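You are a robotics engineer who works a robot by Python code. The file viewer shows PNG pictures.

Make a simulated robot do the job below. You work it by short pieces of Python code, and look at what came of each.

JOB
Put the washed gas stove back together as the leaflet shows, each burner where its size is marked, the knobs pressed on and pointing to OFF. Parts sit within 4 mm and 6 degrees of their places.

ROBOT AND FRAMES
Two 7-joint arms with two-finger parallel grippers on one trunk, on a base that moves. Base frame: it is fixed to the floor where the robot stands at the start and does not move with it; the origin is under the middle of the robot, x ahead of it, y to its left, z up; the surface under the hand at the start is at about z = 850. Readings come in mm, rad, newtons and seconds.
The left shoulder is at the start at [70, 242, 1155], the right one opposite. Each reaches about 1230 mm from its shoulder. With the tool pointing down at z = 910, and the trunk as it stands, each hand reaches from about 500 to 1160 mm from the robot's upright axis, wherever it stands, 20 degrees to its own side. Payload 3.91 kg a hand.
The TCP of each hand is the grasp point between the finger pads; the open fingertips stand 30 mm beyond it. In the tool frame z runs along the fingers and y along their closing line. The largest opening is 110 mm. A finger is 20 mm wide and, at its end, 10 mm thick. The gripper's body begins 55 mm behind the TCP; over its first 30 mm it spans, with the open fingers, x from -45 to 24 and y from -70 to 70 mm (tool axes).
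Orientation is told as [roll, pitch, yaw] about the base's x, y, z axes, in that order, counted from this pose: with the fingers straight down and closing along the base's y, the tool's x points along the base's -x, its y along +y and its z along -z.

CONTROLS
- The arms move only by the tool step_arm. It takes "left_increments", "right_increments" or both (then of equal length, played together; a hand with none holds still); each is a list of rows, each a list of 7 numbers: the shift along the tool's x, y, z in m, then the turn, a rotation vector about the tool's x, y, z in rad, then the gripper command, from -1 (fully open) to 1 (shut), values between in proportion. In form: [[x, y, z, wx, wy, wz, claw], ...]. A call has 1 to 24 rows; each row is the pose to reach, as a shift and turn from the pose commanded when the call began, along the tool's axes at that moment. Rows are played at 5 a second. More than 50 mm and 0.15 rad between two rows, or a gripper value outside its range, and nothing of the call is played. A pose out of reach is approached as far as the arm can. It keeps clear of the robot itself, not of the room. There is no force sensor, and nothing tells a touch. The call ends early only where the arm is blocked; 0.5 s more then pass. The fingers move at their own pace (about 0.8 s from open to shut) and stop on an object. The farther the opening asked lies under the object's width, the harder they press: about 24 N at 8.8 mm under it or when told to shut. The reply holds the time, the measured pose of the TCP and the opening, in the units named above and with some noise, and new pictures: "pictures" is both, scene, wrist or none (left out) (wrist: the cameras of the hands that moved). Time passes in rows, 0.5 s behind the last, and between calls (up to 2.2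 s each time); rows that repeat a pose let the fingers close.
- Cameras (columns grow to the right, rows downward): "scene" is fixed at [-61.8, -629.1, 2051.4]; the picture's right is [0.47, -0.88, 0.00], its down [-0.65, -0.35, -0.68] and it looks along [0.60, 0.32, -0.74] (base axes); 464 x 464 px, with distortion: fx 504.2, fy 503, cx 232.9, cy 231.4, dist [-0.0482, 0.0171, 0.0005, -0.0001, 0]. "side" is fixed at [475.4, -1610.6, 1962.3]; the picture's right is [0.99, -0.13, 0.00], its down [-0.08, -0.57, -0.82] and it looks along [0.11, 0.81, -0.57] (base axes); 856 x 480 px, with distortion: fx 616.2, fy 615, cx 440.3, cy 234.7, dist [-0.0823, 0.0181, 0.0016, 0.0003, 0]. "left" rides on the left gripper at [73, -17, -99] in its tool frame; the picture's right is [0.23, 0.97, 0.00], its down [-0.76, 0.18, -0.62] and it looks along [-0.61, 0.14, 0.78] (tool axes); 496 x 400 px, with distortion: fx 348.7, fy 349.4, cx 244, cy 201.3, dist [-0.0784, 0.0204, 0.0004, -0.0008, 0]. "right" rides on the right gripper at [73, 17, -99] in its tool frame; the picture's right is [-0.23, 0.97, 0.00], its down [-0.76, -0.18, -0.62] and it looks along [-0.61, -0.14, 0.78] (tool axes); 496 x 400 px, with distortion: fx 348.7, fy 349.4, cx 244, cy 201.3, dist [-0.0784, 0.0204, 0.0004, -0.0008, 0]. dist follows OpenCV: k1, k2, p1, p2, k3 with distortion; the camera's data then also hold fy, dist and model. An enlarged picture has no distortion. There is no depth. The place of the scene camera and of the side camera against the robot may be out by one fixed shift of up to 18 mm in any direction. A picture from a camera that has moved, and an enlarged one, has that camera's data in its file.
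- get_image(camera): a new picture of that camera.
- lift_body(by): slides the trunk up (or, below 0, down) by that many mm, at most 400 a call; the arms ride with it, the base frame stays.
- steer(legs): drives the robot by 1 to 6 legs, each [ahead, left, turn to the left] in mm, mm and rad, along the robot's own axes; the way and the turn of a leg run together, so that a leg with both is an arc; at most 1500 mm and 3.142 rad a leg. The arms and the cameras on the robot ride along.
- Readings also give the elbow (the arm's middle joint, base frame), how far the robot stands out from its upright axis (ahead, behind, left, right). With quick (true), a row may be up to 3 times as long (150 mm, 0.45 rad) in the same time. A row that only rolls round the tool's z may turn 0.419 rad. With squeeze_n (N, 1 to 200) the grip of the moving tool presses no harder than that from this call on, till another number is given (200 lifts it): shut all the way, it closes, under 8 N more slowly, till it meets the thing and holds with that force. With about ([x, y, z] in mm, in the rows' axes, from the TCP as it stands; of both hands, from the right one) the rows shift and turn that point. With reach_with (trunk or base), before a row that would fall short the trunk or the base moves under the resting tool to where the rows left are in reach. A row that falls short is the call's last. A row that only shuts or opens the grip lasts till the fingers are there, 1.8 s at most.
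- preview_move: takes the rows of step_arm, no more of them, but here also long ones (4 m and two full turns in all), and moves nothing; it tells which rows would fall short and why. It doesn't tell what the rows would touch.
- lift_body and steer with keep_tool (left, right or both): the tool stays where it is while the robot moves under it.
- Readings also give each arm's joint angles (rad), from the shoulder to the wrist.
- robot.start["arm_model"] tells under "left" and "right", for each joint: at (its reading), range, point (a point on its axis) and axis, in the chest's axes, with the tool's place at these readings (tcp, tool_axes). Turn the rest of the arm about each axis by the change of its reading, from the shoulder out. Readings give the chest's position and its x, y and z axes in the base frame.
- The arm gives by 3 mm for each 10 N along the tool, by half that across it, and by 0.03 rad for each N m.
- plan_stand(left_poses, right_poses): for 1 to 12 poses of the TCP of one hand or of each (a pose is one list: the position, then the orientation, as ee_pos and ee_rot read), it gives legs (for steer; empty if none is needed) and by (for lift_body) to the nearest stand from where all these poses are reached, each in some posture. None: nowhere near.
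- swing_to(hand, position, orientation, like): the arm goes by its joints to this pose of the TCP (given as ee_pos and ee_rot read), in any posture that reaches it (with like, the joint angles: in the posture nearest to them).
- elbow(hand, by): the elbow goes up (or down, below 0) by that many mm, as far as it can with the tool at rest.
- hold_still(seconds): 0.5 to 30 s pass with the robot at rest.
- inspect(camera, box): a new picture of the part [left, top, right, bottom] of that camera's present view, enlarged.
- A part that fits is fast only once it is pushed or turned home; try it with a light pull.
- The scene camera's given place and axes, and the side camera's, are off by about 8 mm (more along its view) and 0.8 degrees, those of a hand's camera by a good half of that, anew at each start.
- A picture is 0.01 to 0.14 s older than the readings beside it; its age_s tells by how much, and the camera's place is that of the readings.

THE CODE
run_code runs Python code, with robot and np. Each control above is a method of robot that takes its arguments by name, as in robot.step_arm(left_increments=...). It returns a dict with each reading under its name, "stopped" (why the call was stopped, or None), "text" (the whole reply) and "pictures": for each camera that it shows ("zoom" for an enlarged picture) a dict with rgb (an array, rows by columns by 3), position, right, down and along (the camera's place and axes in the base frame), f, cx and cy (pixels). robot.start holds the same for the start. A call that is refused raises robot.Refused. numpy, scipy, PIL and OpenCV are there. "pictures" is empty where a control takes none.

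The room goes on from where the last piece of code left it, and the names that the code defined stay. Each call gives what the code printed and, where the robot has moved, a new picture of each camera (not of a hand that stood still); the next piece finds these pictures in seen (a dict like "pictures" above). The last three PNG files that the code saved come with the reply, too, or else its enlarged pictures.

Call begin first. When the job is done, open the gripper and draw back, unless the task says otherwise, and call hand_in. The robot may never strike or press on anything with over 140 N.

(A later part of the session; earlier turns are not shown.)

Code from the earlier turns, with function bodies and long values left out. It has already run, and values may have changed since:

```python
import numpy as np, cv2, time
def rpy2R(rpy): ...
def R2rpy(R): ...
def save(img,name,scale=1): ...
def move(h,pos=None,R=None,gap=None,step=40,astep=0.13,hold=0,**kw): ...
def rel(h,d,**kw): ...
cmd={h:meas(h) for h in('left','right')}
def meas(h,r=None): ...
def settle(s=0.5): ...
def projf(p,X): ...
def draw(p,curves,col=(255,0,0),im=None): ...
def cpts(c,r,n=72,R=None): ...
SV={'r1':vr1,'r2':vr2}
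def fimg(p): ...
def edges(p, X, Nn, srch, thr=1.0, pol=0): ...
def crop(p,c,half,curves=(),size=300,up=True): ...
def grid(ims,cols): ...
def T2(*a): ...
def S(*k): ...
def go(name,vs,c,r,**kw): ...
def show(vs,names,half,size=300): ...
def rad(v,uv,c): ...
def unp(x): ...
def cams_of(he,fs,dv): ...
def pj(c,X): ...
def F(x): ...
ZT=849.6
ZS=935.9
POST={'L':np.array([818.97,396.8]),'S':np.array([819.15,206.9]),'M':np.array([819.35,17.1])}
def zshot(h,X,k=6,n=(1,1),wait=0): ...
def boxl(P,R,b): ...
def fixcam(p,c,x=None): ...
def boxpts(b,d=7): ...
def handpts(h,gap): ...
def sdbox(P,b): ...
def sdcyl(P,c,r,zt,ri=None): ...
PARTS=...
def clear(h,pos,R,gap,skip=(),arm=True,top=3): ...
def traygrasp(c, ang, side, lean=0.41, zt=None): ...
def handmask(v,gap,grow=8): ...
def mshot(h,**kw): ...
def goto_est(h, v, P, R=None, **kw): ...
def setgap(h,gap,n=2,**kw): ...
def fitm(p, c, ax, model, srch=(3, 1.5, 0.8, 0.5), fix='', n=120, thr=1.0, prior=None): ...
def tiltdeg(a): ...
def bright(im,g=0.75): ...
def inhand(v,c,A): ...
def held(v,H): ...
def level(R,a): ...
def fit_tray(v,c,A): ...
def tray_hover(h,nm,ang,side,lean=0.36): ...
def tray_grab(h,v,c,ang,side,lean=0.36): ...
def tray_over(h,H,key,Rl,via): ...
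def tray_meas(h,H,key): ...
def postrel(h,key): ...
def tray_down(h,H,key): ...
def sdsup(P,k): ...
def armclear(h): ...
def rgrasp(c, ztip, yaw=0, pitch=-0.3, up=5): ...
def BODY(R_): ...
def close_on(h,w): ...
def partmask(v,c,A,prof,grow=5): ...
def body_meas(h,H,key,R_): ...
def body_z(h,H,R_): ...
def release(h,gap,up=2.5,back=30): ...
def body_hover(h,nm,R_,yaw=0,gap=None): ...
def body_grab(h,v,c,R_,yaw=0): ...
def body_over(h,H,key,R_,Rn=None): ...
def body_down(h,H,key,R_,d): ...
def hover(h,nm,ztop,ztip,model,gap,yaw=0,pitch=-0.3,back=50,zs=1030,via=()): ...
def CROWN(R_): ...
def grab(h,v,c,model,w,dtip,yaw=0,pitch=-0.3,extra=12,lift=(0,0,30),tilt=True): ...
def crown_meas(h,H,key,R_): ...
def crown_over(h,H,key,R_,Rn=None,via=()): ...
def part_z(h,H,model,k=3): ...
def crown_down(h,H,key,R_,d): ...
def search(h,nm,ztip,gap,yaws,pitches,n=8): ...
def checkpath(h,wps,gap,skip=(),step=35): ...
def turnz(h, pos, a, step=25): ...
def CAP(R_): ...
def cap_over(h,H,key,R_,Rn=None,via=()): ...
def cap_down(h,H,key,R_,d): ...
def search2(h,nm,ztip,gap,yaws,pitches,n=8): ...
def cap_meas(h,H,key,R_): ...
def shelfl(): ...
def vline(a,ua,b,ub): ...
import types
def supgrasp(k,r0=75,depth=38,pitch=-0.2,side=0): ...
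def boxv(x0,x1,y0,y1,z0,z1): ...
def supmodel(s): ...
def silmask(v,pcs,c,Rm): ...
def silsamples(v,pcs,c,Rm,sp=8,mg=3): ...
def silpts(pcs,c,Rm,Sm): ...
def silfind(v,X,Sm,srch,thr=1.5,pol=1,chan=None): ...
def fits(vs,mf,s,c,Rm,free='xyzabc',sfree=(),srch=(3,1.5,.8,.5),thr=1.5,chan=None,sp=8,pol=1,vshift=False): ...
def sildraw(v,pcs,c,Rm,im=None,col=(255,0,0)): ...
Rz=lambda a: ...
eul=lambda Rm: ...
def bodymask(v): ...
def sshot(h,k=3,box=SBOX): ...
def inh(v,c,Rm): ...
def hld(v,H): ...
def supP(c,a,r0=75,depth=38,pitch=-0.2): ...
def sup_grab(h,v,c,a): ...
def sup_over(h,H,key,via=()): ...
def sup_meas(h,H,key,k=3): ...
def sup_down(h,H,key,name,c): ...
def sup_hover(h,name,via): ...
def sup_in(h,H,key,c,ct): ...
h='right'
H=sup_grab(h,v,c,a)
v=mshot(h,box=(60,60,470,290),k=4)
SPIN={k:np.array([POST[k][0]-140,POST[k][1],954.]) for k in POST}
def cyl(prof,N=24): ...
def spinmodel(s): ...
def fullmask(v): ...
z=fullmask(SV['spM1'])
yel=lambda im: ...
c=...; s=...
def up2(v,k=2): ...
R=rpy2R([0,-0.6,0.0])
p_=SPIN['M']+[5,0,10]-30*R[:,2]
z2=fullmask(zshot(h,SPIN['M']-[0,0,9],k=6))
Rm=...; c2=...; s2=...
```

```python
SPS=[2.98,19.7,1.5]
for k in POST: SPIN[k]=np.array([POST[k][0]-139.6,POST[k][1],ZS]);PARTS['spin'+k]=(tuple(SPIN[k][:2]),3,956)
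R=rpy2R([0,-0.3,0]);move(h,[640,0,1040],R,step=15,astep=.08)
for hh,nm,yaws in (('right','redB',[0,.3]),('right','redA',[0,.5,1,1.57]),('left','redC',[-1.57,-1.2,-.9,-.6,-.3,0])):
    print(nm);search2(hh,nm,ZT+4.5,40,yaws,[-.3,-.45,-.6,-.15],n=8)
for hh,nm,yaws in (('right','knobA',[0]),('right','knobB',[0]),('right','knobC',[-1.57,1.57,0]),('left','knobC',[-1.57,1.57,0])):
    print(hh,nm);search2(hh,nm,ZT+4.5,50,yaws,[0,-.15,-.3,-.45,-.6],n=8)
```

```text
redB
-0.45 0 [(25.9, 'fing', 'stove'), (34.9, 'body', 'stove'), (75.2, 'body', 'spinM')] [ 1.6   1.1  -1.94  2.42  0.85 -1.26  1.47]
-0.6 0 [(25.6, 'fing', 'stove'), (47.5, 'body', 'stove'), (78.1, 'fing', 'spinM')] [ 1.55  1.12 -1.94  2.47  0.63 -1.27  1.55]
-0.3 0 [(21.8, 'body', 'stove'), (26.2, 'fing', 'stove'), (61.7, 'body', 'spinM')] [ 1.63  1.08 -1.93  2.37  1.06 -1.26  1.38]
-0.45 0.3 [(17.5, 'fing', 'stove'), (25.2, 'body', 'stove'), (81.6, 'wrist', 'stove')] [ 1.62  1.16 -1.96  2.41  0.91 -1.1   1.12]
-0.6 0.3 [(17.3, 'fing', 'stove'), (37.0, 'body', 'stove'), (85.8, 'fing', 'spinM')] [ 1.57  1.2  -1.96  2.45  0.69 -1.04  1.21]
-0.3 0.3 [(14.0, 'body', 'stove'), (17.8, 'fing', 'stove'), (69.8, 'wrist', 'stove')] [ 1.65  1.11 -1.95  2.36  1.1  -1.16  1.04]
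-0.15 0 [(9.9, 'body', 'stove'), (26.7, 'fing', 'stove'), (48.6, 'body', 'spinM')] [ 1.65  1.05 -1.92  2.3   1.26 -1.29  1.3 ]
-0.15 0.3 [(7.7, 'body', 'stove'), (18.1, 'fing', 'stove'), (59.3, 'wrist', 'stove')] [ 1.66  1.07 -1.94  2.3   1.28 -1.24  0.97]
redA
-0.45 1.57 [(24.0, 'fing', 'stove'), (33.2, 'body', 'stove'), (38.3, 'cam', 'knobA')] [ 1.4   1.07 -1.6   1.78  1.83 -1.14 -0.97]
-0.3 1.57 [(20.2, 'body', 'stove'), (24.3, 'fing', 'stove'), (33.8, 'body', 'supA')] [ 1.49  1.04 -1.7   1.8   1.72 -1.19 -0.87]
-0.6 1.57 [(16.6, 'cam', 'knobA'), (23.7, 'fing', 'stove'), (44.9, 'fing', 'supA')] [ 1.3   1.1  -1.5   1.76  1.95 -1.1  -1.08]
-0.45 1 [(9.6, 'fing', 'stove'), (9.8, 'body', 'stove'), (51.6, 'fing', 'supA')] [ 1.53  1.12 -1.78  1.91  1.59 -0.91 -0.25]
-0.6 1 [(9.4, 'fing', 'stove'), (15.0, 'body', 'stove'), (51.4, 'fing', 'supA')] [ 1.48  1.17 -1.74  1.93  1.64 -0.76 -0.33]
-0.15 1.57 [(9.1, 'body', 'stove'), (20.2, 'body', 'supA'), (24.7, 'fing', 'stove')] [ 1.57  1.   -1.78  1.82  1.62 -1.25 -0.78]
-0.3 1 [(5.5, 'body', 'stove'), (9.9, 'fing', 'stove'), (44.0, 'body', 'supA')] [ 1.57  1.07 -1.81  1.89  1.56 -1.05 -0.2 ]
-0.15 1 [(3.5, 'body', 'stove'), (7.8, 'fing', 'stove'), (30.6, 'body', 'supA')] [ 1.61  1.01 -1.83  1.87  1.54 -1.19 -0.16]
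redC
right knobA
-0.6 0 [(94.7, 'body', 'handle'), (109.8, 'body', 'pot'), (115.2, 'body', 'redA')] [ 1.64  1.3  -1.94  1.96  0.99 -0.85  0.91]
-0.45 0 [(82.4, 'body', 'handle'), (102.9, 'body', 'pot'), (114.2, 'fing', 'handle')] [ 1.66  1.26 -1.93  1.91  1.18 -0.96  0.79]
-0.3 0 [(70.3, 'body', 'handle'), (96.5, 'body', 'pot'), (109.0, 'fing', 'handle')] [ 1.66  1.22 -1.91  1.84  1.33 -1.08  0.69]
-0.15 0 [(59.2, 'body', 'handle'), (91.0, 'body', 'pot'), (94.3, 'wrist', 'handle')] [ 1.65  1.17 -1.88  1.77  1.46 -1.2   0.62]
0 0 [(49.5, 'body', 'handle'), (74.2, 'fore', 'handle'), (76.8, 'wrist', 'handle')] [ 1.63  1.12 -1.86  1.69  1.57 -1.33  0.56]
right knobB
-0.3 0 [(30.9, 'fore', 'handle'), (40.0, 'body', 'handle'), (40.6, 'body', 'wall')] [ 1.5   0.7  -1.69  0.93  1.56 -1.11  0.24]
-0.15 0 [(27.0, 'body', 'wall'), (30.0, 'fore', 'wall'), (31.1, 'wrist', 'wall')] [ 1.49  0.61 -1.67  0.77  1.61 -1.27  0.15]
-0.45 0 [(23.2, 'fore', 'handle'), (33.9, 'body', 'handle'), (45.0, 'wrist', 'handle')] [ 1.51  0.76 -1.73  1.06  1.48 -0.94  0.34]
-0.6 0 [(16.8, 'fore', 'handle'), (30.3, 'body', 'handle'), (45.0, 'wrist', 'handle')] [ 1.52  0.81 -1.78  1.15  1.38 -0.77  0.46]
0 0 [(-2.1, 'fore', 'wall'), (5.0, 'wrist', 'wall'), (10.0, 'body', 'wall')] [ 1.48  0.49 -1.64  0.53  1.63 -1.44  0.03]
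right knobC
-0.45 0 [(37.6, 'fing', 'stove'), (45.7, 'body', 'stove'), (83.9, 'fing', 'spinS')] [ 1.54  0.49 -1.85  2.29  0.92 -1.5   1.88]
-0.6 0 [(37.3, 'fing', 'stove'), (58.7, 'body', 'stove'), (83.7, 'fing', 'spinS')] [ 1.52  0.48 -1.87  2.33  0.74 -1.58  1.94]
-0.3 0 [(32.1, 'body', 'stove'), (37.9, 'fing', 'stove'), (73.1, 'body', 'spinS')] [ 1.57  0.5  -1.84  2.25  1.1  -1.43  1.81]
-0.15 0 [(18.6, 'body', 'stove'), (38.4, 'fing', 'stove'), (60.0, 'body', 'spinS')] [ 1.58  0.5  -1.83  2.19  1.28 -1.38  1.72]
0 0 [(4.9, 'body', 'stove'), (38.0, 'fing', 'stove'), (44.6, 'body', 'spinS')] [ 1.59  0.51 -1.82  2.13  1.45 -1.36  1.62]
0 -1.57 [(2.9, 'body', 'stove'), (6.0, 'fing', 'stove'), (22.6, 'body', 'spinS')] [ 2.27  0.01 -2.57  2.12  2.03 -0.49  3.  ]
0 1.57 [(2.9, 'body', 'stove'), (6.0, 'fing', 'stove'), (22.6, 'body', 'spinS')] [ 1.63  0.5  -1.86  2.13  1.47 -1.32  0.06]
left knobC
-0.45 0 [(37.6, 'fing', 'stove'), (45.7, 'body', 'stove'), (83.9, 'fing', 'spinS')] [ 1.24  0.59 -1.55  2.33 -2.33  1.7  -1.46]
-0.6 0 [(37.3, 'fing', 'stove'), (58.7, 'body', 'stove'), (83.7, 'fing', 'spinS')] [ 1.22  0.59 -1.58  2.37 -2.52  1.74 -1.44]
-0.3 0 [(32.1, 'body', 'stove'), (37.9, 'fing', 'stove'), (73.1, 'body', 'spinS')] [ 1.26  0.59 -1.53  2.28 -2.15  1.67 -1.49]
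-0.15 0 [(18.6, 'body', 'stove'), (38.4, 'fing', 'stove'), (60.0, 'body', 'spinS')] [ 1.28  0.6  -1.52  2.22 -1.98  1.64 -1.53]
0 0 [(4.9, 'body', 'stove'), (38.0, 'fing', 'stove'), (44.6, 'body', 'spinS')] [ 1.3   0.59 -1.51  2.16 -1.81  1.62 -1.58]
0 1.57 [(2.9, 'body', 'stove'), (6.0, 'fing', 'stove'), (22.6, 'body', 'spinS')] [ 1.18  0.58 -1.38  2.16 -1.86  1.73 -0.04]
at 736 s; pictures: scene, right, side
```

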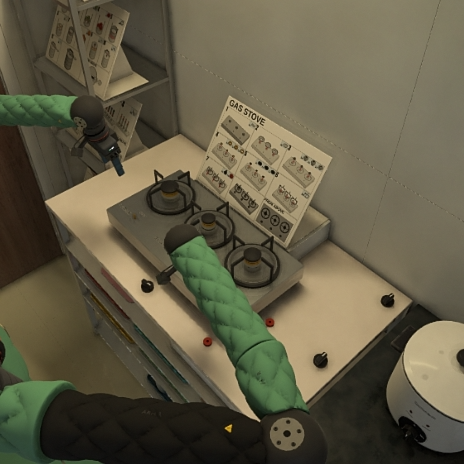

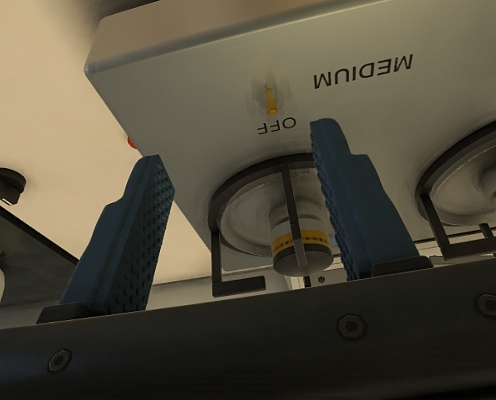

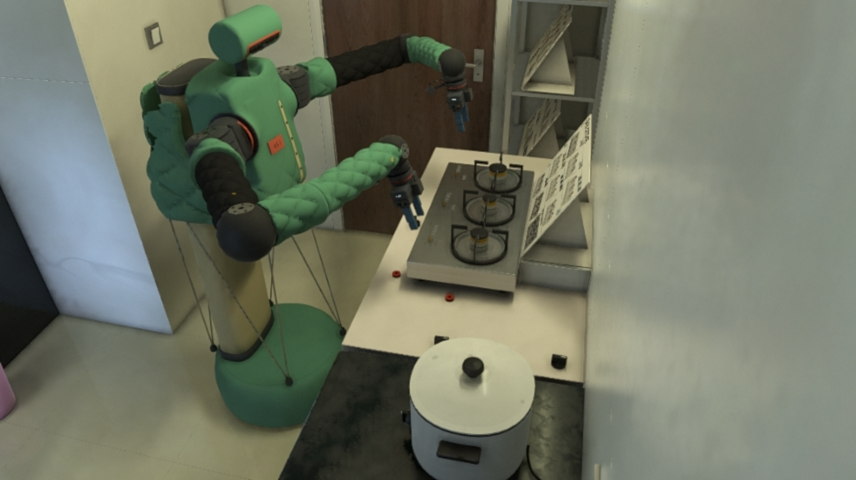

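```python
WASH=[(0,11.9,None,0),(0,3.57,None,0),(-10,11.9,(-1,-0.3),0)]
P,R=rgrasp(PARTS['redB'][0],ZT+4.5,0,-0.3);Ph=P-50*R[:,2]
print(checkpath(h,[([590,-40,1040],R),([Ph[0]+10,Ph[1],1030],R),(Ph,R),(P,R)],40,skip=('redB',)))
v,c=hover(h,'redB',859.6,ZT+4.5,WASH,40,via=[[590,-40,1040]])
```

```text
[(21.8, 'body', 'stove'), (33.6, 'fing', 'stove'), (37.7, 'fing', 'stove')]
[588.381 -49.6   882.76 ] ([(21.8, 'body', 'stove'), (26.2, 'fing', 'stove'), (61.7, 'body', 'spinM')], (array([ 1.63,  1.08, -1.93,  2.37,  1.06, -1.26,  1.38]), np.float64(0.0)))
right pos [572.239 -48.713 929.9  ] rpy [ 0.003 -0.298 -0.001] gap 40.1 cmd [573.605 -49.6   930.527] [-0.  -0.3 -0. ] q [1.674, 1.11, -1.876, 2.438, 1.131, -1.332, 1.389] t 739.9
[595.124 -49.365 860.214] [0. 0. 1.] [(115, 120, -0.01), (120, 120, -0.04), (0, 45, 0.64)]
at 740 s; pictures: scene, right, side, a.png
```

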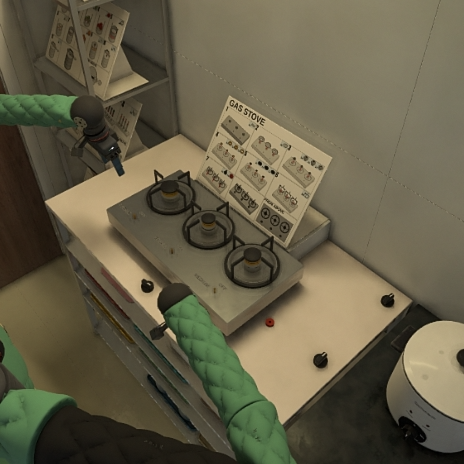

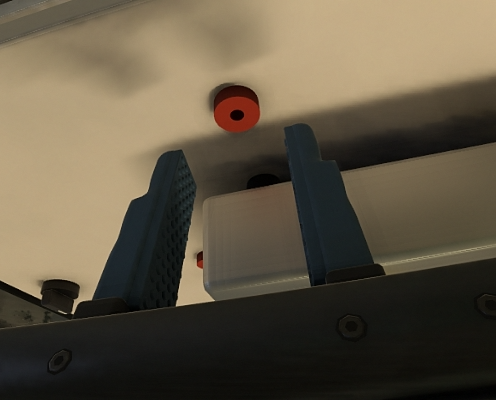

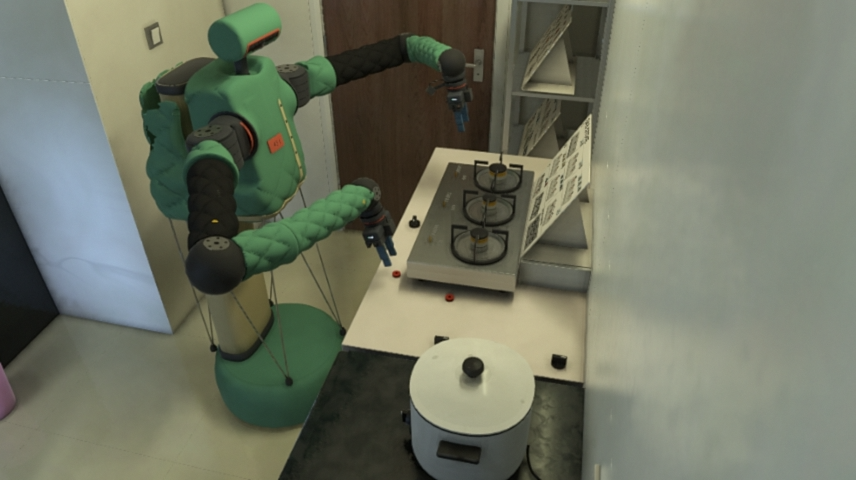

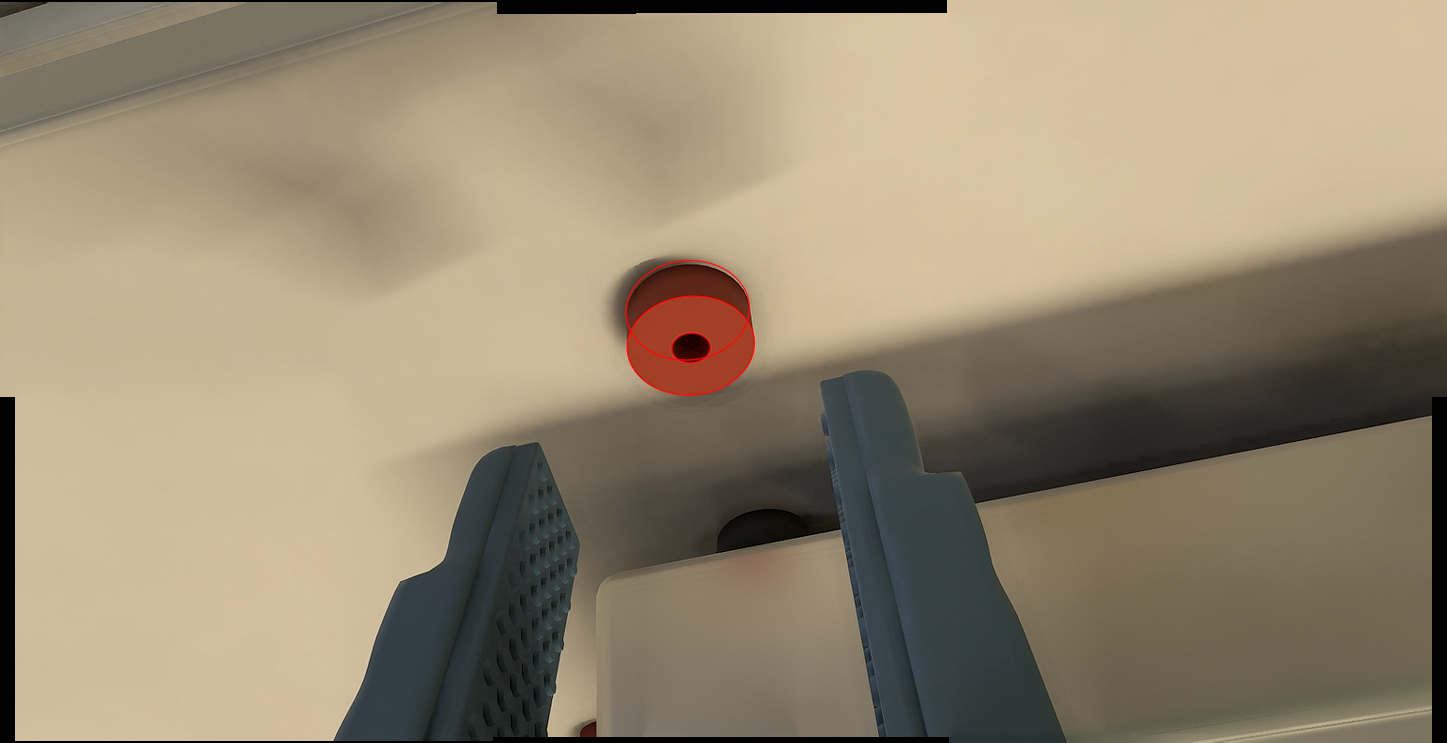

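```python
z=fullmask(zshot(h,c,k=6))
for hw in (8.5,9,9.5):
    m=[(0,12,None,0),(0,3.6,None,0),(-hw,12,(-1,-0.3),0)]
    print(hw,fitm(z,[*c[:2],ZT+hw],[0,0,1],m,srch=(1.5,.8,.4),fix='ab')[:3:2])
WASH=[(0,12,None,0),(0,3.6,None,0),(-9,12,(-1,-0.3),0)]
c,A,i,cu=fitm(z,[*c[:2],ZT+9],[0,0,1],WASH,srch=(1.5,.8,.4),fix='ab');save(bright(draw(z,cu)),'a.png',2)
```

```text
8.5 (array([595.516, -49.388, 859.82 ]), [(118, 120, 0.05), (120, 120, -0.06), (45, 45, -0.17)])
9 (array([596.072, -49.493, 859.222]), [(119, 120, 0.01), (120, 120, -0.07), (45, 45, 0.01)])
9.5 (array([596.253, -49.521, 859.028]), [(118, 120, -0.0), (120, 120, -0.07), (16, 45, 0.28)])
at 740 s; pictures: a.png
```

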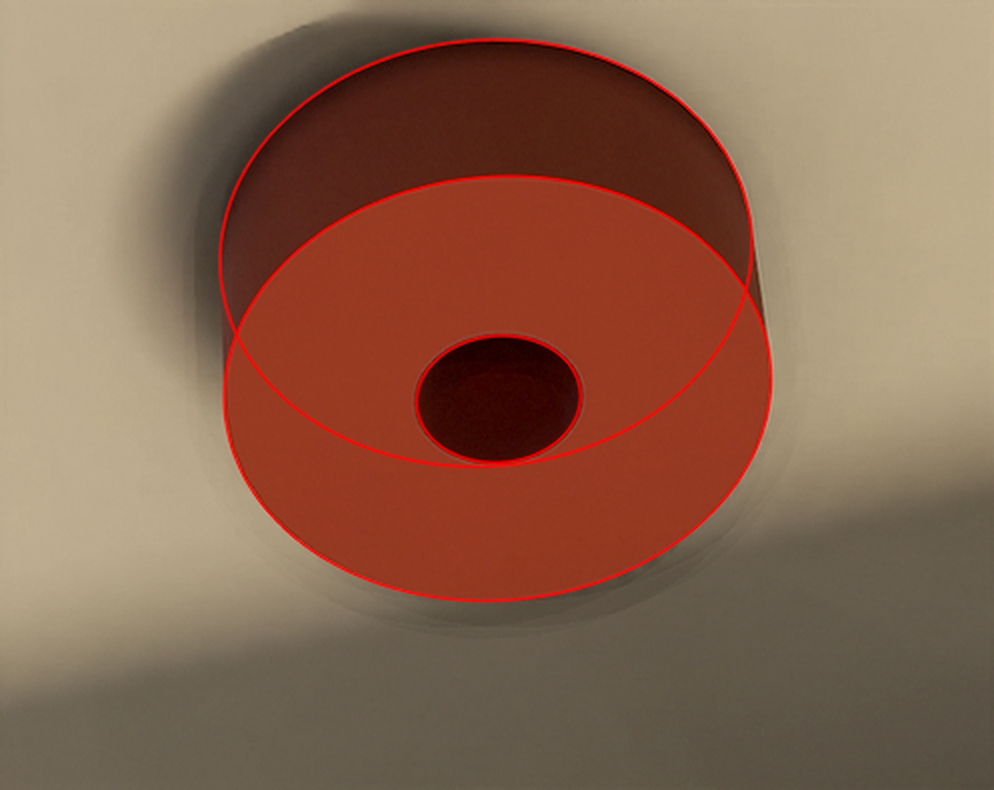

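```python
WASH=[(0,12,None,0),(0,3.65,None,0),(-9,12,(-1,-0.3),0)]
H=grab(h,z,c,WASH,24,5.0,lift=(-8,0,30))
```

```text
down [596.619 -50.473 859.612] [(116, 120, 0.01), (120, 120, -0.01), (44, 44, -0.01)] (array([ 0.591, -0.242, 24.654]), array([-0.297, -0.004, -0.955]))
gap 21.7
held [588.589 -50.445 899.069] [ 0.001 -0.001  1.   ] [(57, 57, 0.01), (120, 120, -0.03), (37, 37, 0.01)] (array([ 0.433, -0.005, 24.818]), array([-0.295, -0.006, -0.955]))
at 747 s; pictures: scene, right, side, b.png
```

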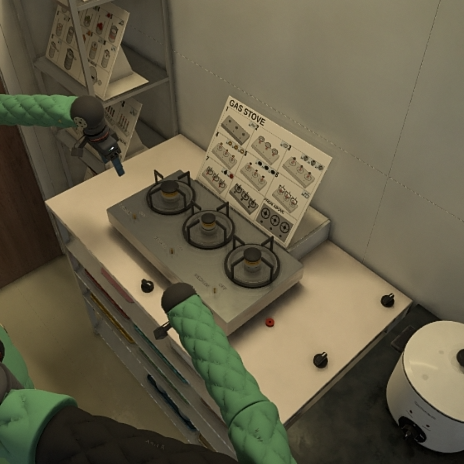

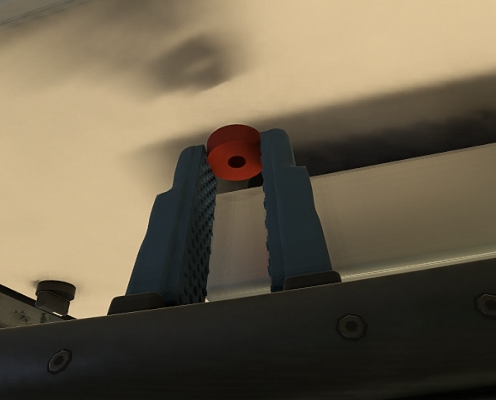

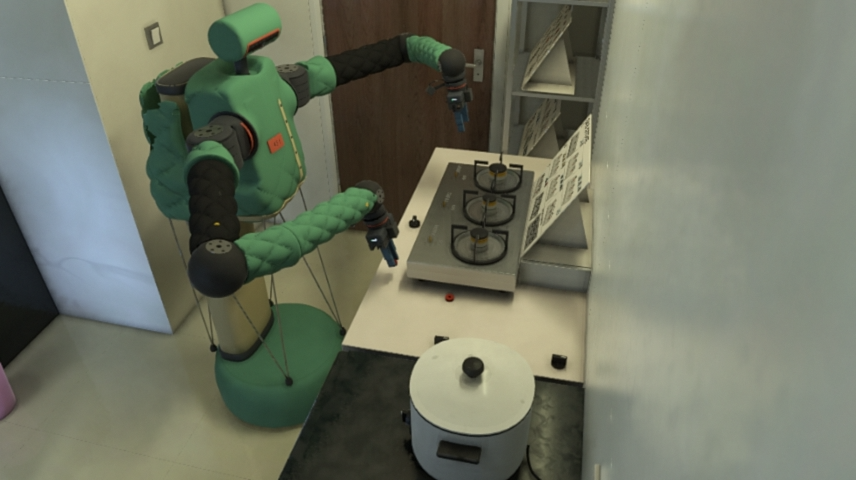

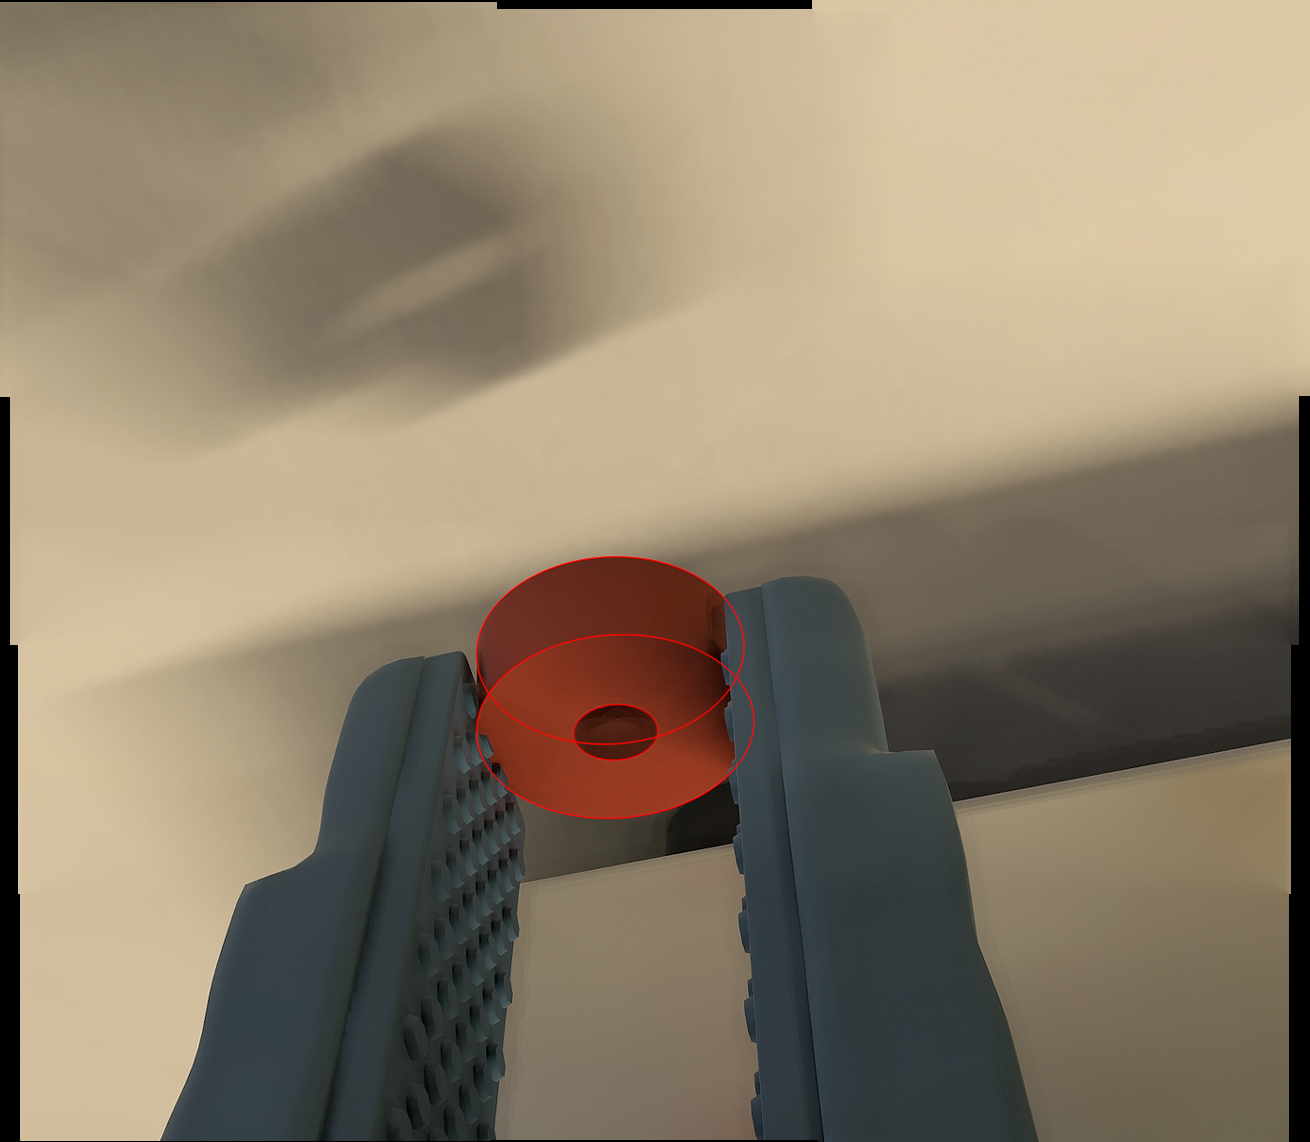

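```python
SPN=spinmodel(SPS);ZSP=ZS+19.7
SB2=(165,30,320,200)
def spin_fit(q,key,free='xy'):
    cs,_,_,i=fits(q,spinmodel,SPS,SPIN[key],np.eye(3),free=free,srch=(2.5,1.2,.6,.3),sp=3,chan=yel,thr=1.2)
    return cs,i
def wash_meas(h,H,key):
    v=mshot(h,box=SB2,k=6)
    c,A,i,cu=fitm(v,*held(v,H),WASH,srch=(1.5,.8,.4));print('washer',c,A,[k[0] for k in i],'slip',inhand(v,c,A)[0]-H[0])
    q=partmask(v,c,A,[(0,-9,12.2)],grow=6)
    cs,i=spin_fit(q,key);print('spindle',cs,i)
    d=cs+[0,0,19.7]-(c-9*A);print('offset',d)
    save(bright(sildraw(q,SPN,cs,np.eye(3),im=draw(v,cu,col=(0,255,255)),col=(0,0,255))),'a.png');return d
def wash_over(h,H,key,via=(),Rn=None,zs=1020):
    p0=cmd[h][0];move(h,[p0[0],p0[1],max(zs,p0[2])],step=20)
    Rl=level(cmd[h][1] if Rn is None else Rn,H[1])
    for w in via: move(h,w,Rl,step=25)
    T=np.r_[SPIN[key][:2],ZSP+9]
    move(h,T+[-5,0,35]-Rl@H[0],Rl,step=25);move(h,T+[0,0,18]-Rl@H[0],Rl,step=8)
    d=wash_meas(h,H,key);assert np.linalg.norm(d[:2])<5
    rel(h,[d[0],d[1],d[2]+4],step=4)
    return wash_meas(h,H,key)
d=wash_over(h,H,'S',via=[[640,100,1025]])
```

```text
washer [679.162 206.406 982.613] [ 0.001 -0.     1.   ] [63, 120, 35] slip [ 0.059  0.01  -0.11 ]
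spindle [679.436 205.456 935.9  ] [(149, 155), 0.053]
offset [  0.279  -0.953 -18.013]
washer [680.231 206.201 968.688] [ 0.001 -0.002  1.   ] [63, 120, 37] slip [ 0.038  0.003 -0.072]
spindle [680.36  206.413 935.9  ] [(87, 87), 0.027]
offset [ 0.134  0.199 -4.088]
at 756 s; pictures: scene, right, side, a.png
```

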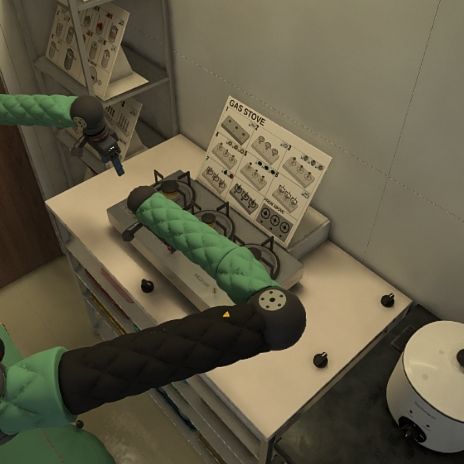

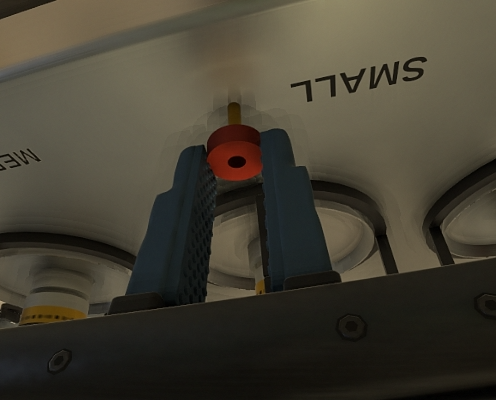

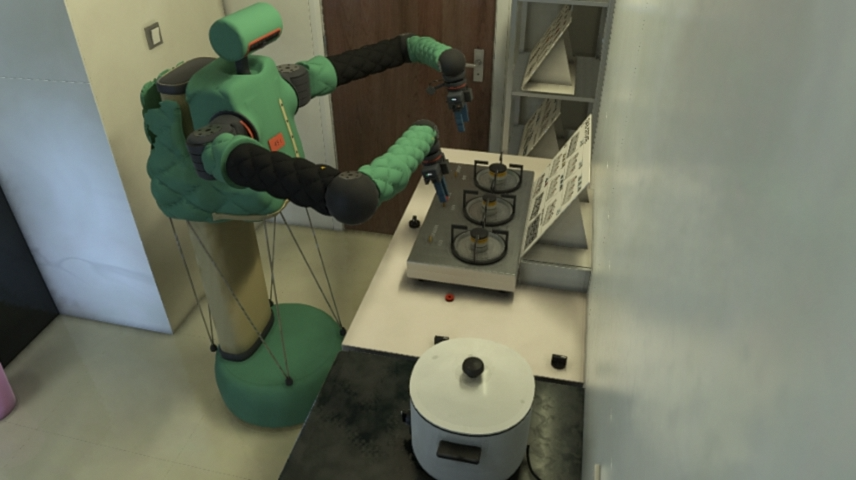

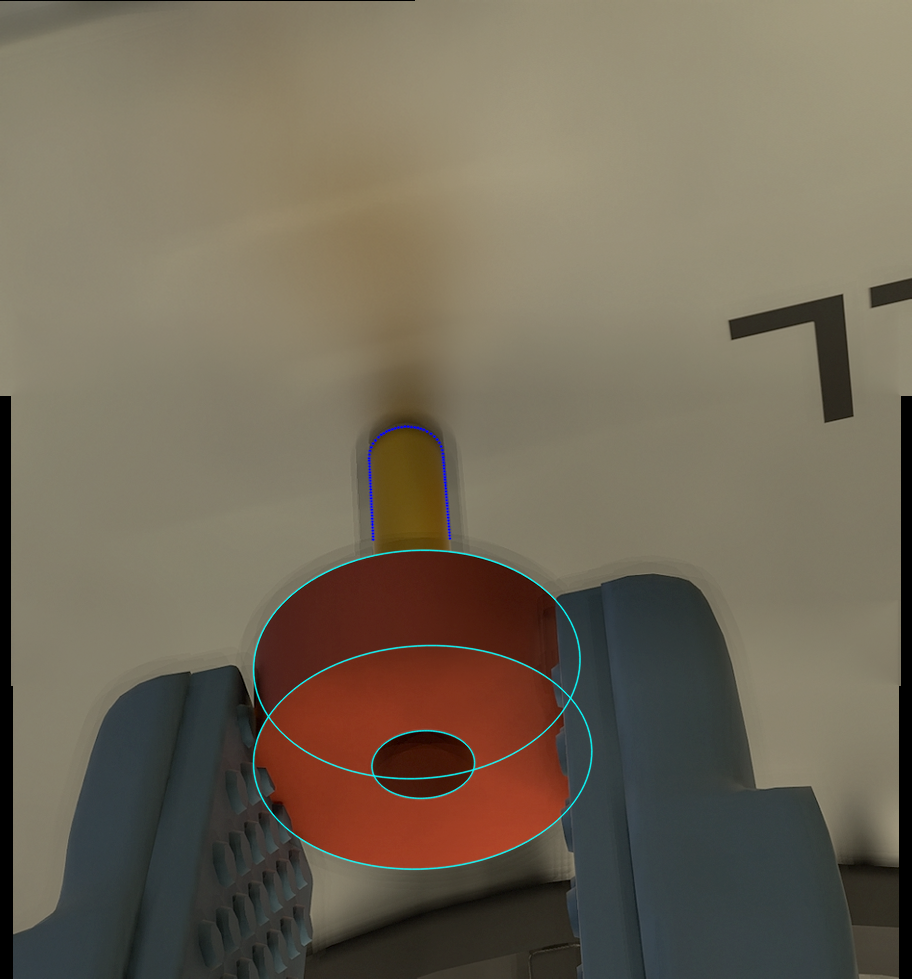

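```python
def wash_z(h,H):
    v=mshot(h,box=SB2,k=6);c,A,i,cu=fitm(v,*held(v,H),WASH,srch=(2,1,.5))
    print('top',c.round(2),'A',A,'slip',(inhand(v,c,A)[0]-H[0]).round(2),'lag',(v['T'][0]-cmd[h][0]).round(2),[k[0] for k in i]);save(bright(draw(v,cu,col=(0,255,255))),'b.png');return c,A
rel(h,[d[0]*.8,d[1]*.8,d[2]-4.5],step=1.3)
c,A=wash_z(h,H)
if c[2]<ZSP+9-3 and A[2]>.998:
    rel(h,[0,0,-8],step=1.6);c,A=wash_z(h,H)
```

```text
top [679.58 207.16 960.02] A [0.001 0.    1.   ] slip [ 0.03 -0.   -0.05] lag [-0.31  1.1  -0.02] [63, 120, 37]
top [680.48 205.85 951.21] A [-0.    -0.001  1.   ] slip [ 0.03 -0.   -0.05] lag [ 0.6  -0.22 -0.83] [54, 84, 37]
at 760 s; pictures: scene, right, side, b.png
```

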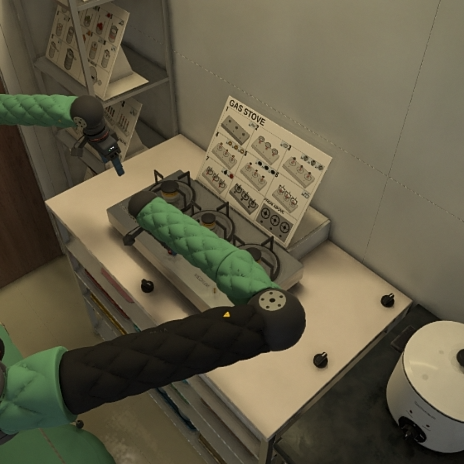

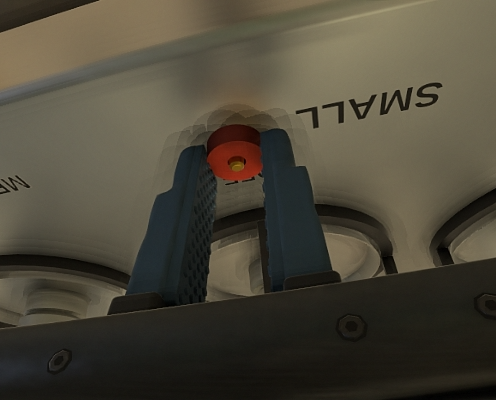

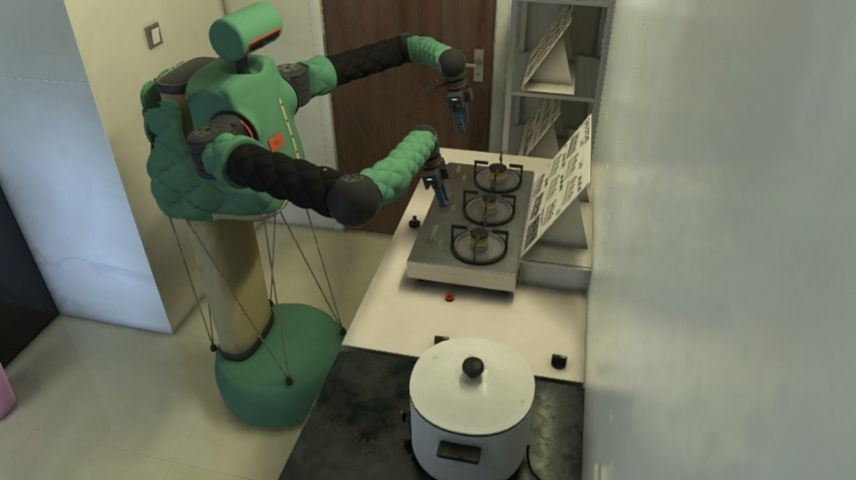

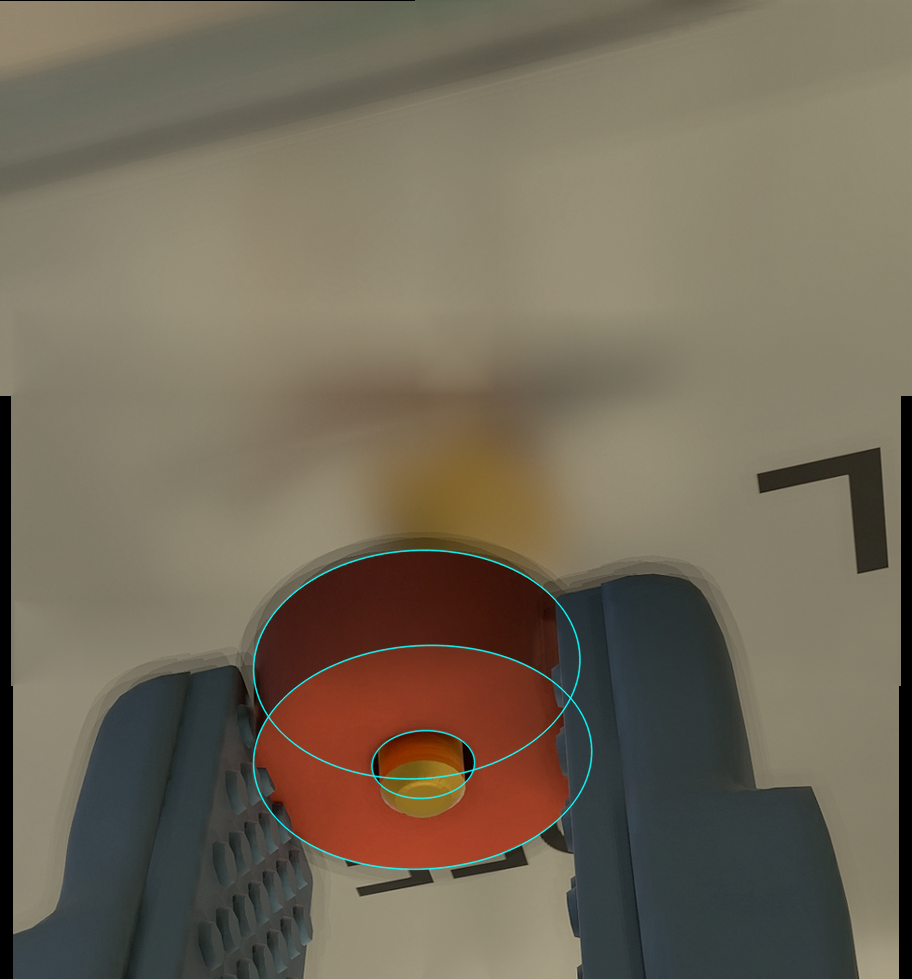

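```python
def wash_down(h,H,key,name,c):
    rel(h,[0,0,ZS+9-1.3-c[2]],step=1.5);c,A=wash_z(h,H);assert c[2]<ZS+9+1.3
    release(h,40,up=0.7,back=28)
    v=mshot(h,box=SB2,k=6)
    c,A,i,cu=fitm(v,np.r_[c[:2],ZS+9],[0,0,1],[WASH[0],WASH[2]],srch=(2,1,.5));print('placed',c,A,i)
    q=dict(v);m=np.zeros(v['mask'].shape,np.uint8);cv2.fillConvexPoly(m,cv2.convexHull(projf(v,np.vstack([cpts(c+[0,0,2],5,24),cpts(c+[0,0,13],5,24)])).astype(np.int32)),1);q['mask']=v['mask']&(m>0)
    PARTS[name]=(tuple(SPIN[key][:2]),12,ZS+9)
    save(bright(sildraw(q,SPN,c-[0,0,9],np.eye(3),im=draw(v,cu,col=(0,255,255)),col=(0,0,255))),'a.png')
wash_down(h,H,'S','redB',c)
```

```text
top [679.43 206.61 944.69] A [ 0.002 -0.     1.   ] slip [ 0.08  0.02 -0.13] lag [-0.39  0.51  0.2 ] [50, 93, 37]
placed [680.09  206.359 944.739] [ 0.002 -0.002  1.   ] [(120, 120, -0.0), (44, 44, 0.0)]
at 766 s; pictures: scene, right, side, b.png, a.png
```

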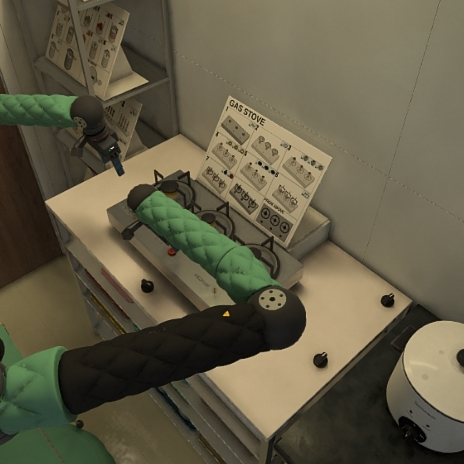

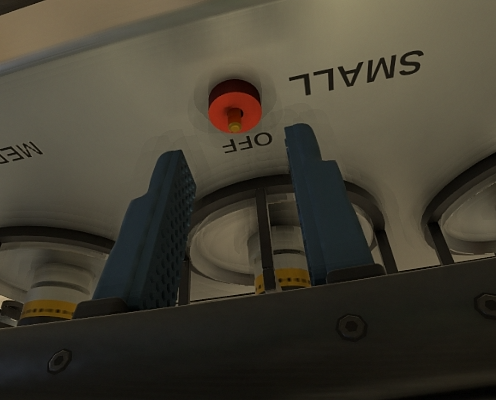

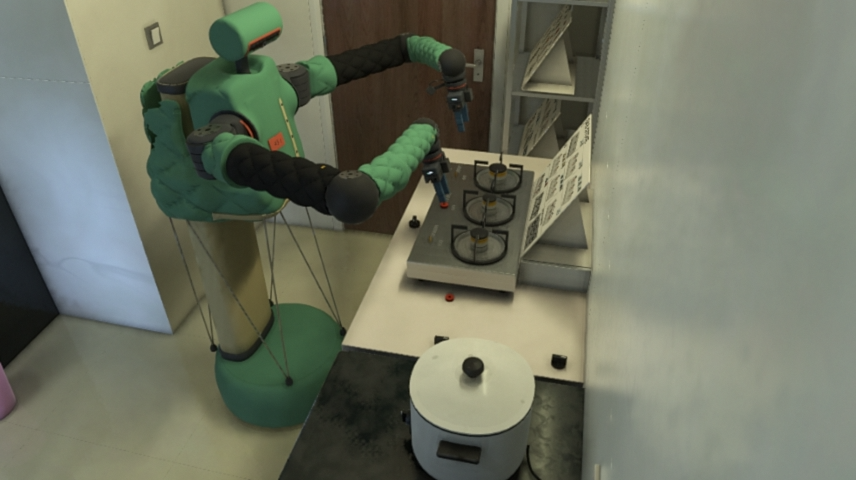

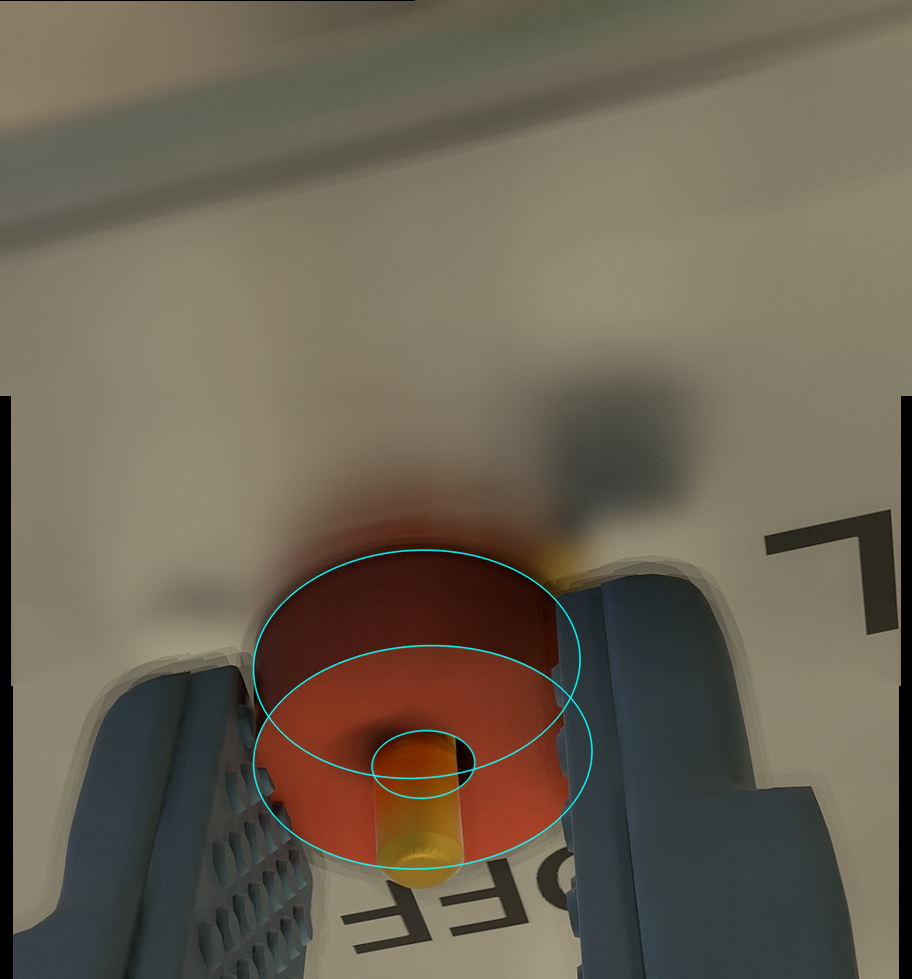

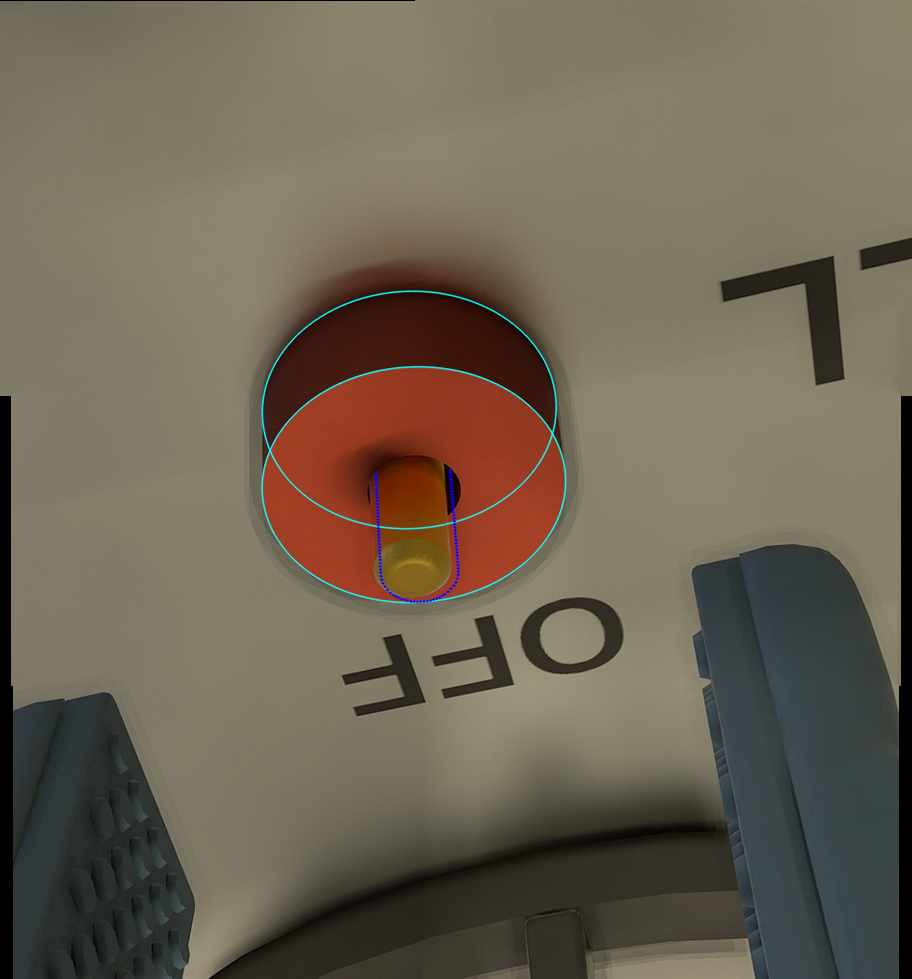

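```python
R0=rpy2R([0,-0.3,0]);P,R=rgrasp(PARTS['redA'][0],ZT+4.5,1.571,-0.35);Ph=P-50*R[:,2]
wps=[([640,190,1060],R0),([660,-120,1070],rpy2R([0,-0.33,0.9])),([755,-165,1040],R),([Ph[0]+10,Ph[1],1030],R),(Ph,R),(P,R)]
cp=checkpath(h,wps,40,skip=('redA','redB','spinS'));print(cp)
assert cp[0][0]>12
for p_,R_ in wps[:3]: move(h,p_,R_,step=25)
v,c=hover(h,'redA',ZT+9,ZT+4.5,WASH,40,yaw=1.571,pitch=-0.35)
z=fullmask(zshot(h,c,k=6));c,A,i,cu=fitm(z,c,[0,0,1],WASH,srch=(1.5,.8,.4),fix='ab');print(c,i,armclear(h))
```

```text
[(7.4, 'cam', 'knobA'), (25.8, 'cam', 'knobA'), (45.7, 'cam', 'knobA')]
Traceback (most recent call last):
  File "code124", line 4, in <module>
    assert cp[0][0]>12
           ^^^^^^^^^^^
AssertionError
at 766 s; pictures: none, as the robot has not moved
```

```python
for p_,R_ in wps: print(np.round(p_,1),clear(h,np.array(p_,float),R_,40,skip=('redA','redB','spinS'),arm=False)[0])
for pt in (-.3,-.35,-.45):
    P,R=rgrasp(PARTS['redA'][0],ZT+4.5,1.571,pt);print(pt,P,clear(h,P,R,40,skip=('redA',),arm=False)[0])
hp_=handpts(h,40);print(type(hp_), [(k,np.min(x,0),np.max(x,0)) for k,x in (hp_.items() if isinstance(hp_,dict) else hp_)])
print(PARTS['knobA'],PARTS['redA'])
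```

```text
[ 640  190 1060] [(84.8, 'fing', 'supB'), (92.2, 'fing', 'stove'), (125.2, 'fing', 'trayB')]
[ 660 -120 1070] [(104.3, 'fing', 'stove'), (136.4, 'fing', 'supA'), (137.6, 'fing', 'spinM')]
[ 755 -165 1040] [(83.0, 'fing', 'supA'), (102.6, 'fing', 'stove'), (116.4, 'fing', 'trayA')]
[ 774.1 -163.1 1030. ] [(73.9, 'fing', 'supA'), (93.4, 'fing', 'stove'), (106.4, 'fing', 'trayA')]
[ 764.1 -163.1  918.5] [(45.7, 'cam', 'knobA'), (54.5, 'fing', 'stove'), (75.0, 'fing', 'supA')]
[ 764.1 -132.8  878.7] [(7.4, 'cam', 'knobA'), (24.2, 'fing', 'stove'), (45.3, 'fing', 'supA')]
-0.3 [ 764.103 -131.884  879.54 ] [(14.6, 'cam', 'knobA'), (24.2, 'fing', 'stove'), (45.3, 'fing', 'supA')]
-0.35 [ 764.103 -132.834  878.745] [(7.4, 'cam', 'knobA'), (24.2, 'fing', 'stove'), (45.3, 'fing', 'supA')]
-0.45 [ 764.103 -134.564  876.988] [(-2.8, 'cam', 'knobA'), (24.3, 'fing', 'stove'), (45.4, 'fing', 'supA')]
<class 'dict'> [('fing', array([-11., -38., -55.]), array([11., 38., 30.])), ('body', array([ -50.,  -70., -140.]), array([ 45.,  70., -55.])), ('cam', array([  24.,  -11., -130.]), array([105.,  45., -85.]))]
((779, -291), 19, 877) ((764.1, -117.9), 12, 860)
at 766 s; pictures: none, as the robot has not moved
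```

```python
R0=np.diag([-1.,1,-1])
import dis
def gl(code):
    s={i.argval for i in dis.get_instructions(code) if i.opname in('LOAD_GLOBAL','LOAD_NAME')}
    for k in code.co_consts:
        if isinstance(k,types.CodeType): s|=gl(k)
    return s
use={}
for k,f_ in list(globals().items()):
    if isinstance(f_,types.FunctionType) and f_.__globals__ is globals():
        for n in gl(f_.__code__):
            if n in globals() and not isinstance(globals()[n],(types.FunctionType,types.ModuleType)): use.setdefault(n,[]).append(k)
for n,l in use.items(): print(n,l[:8])
print(rgrasp((595.7,-49.6),ZT+4.5,0,-0.3)[0],R2rpy(cmd['right'][1]),R2rpy(meas('right')[1]))
```

```text
Rot ['rpy2R', 'R2rpy', 'path', 'rows_of', 'play', 'fk_chest', 'ik', 'ba']
R0 ['rpy2R', 'R2rpy']
RW ['meas', 'camW', 'chest', 'swing', 'armclear']
last ['meas', 'st', 'hires', 'chest', 'clear', 'mshot', 'tray_grab', 'armclear']
cmd ['resync', 'path', 'rows_of', 'play', 'move', 'rel', 'st', 'hires']
grip ['play', 'move', 'prev', 'prevs', 'close_on']
robot ['play', 'prev', 'img', 'zoom', 'prevs', 'settle', 'swing']
CAMPOS ['lookpose', 'toolfrom', 'ba', 'toolest', 'camat', 'cams_of']
CAMROT ['lookpose', 'toolfrom', 'ba', 'toolest', 'camat', 'cams_of']
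AM ['fk_chest', 'ik']
keys ['ba', 'unp']
LX ['ba']
obs ['ba']
allv ['ba']
HE ['camat']
SV ['T2', 'S', 'show', 'rad', 'cams_of', 'vline']
C ['go', 'show']
ck ['unp']
vk ['unp', 'cams_of', 'F']
base ['cams_of']
EO ['F']
TO ['F']
FIX ['fixcam']
_body ['handpts']
OBS ['clear', 'armclear']
PARTS ['clear', 'tray_hover', 'body_hover', 'body_down', 'hover', 'crown_down', 'search', 'cap_down']
ZT ['traygrasp', 'tray_hover', 'tray_grab', 'body_hover']
TRAY ['fit_tray', 'tray_hover', 'tray_grab', 'tray_down', 'sup_meas']
POST ['tray_over', 'tray_meas', 'postrel', 'tray_down', 'body_meas', 'body_over', 'body_down', 'crown_meas']
ZP ['tray_over', 'tray_meas', 'postrel', 'body_meas', 'body_over']
ZS ['tray_down', 'sup_meas', 'sup_down', 'wash_down']
SUP ['sdsup', 'supgrasp', 'sup_down', 'sup_hover']
POSTM ['body_meas']
SEAT ['body_down']
BOX ['grab', 'crown_meas', 'crown_down', 'cap_meas', 'cap_down']
BL ['bodymask']
SPC ['sup_grab', 'sup_meas', 'sup_down', 'sup_hover']
SS ['sup_grab', 'sup_meas', 'sup_down', 'sup_hover']
SPS ['spin_fit']
SPIN ['spin_fit', 'wash_over', 'wash_down']
SPN ['wash_meas', 'wash_down']
WASH ['wash_meas', 'wash_z', 'wash_down']
SB2 ['wash_meas', 'wash_z', 'wash_down']
ZSP ['wash_over']
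[588.381 -49.6   882.76 ] [-0.007 -0.3    0.002] [-0.009 -0.295  0.001]
at 766 s; pictures: none, as the robot has not moved
```

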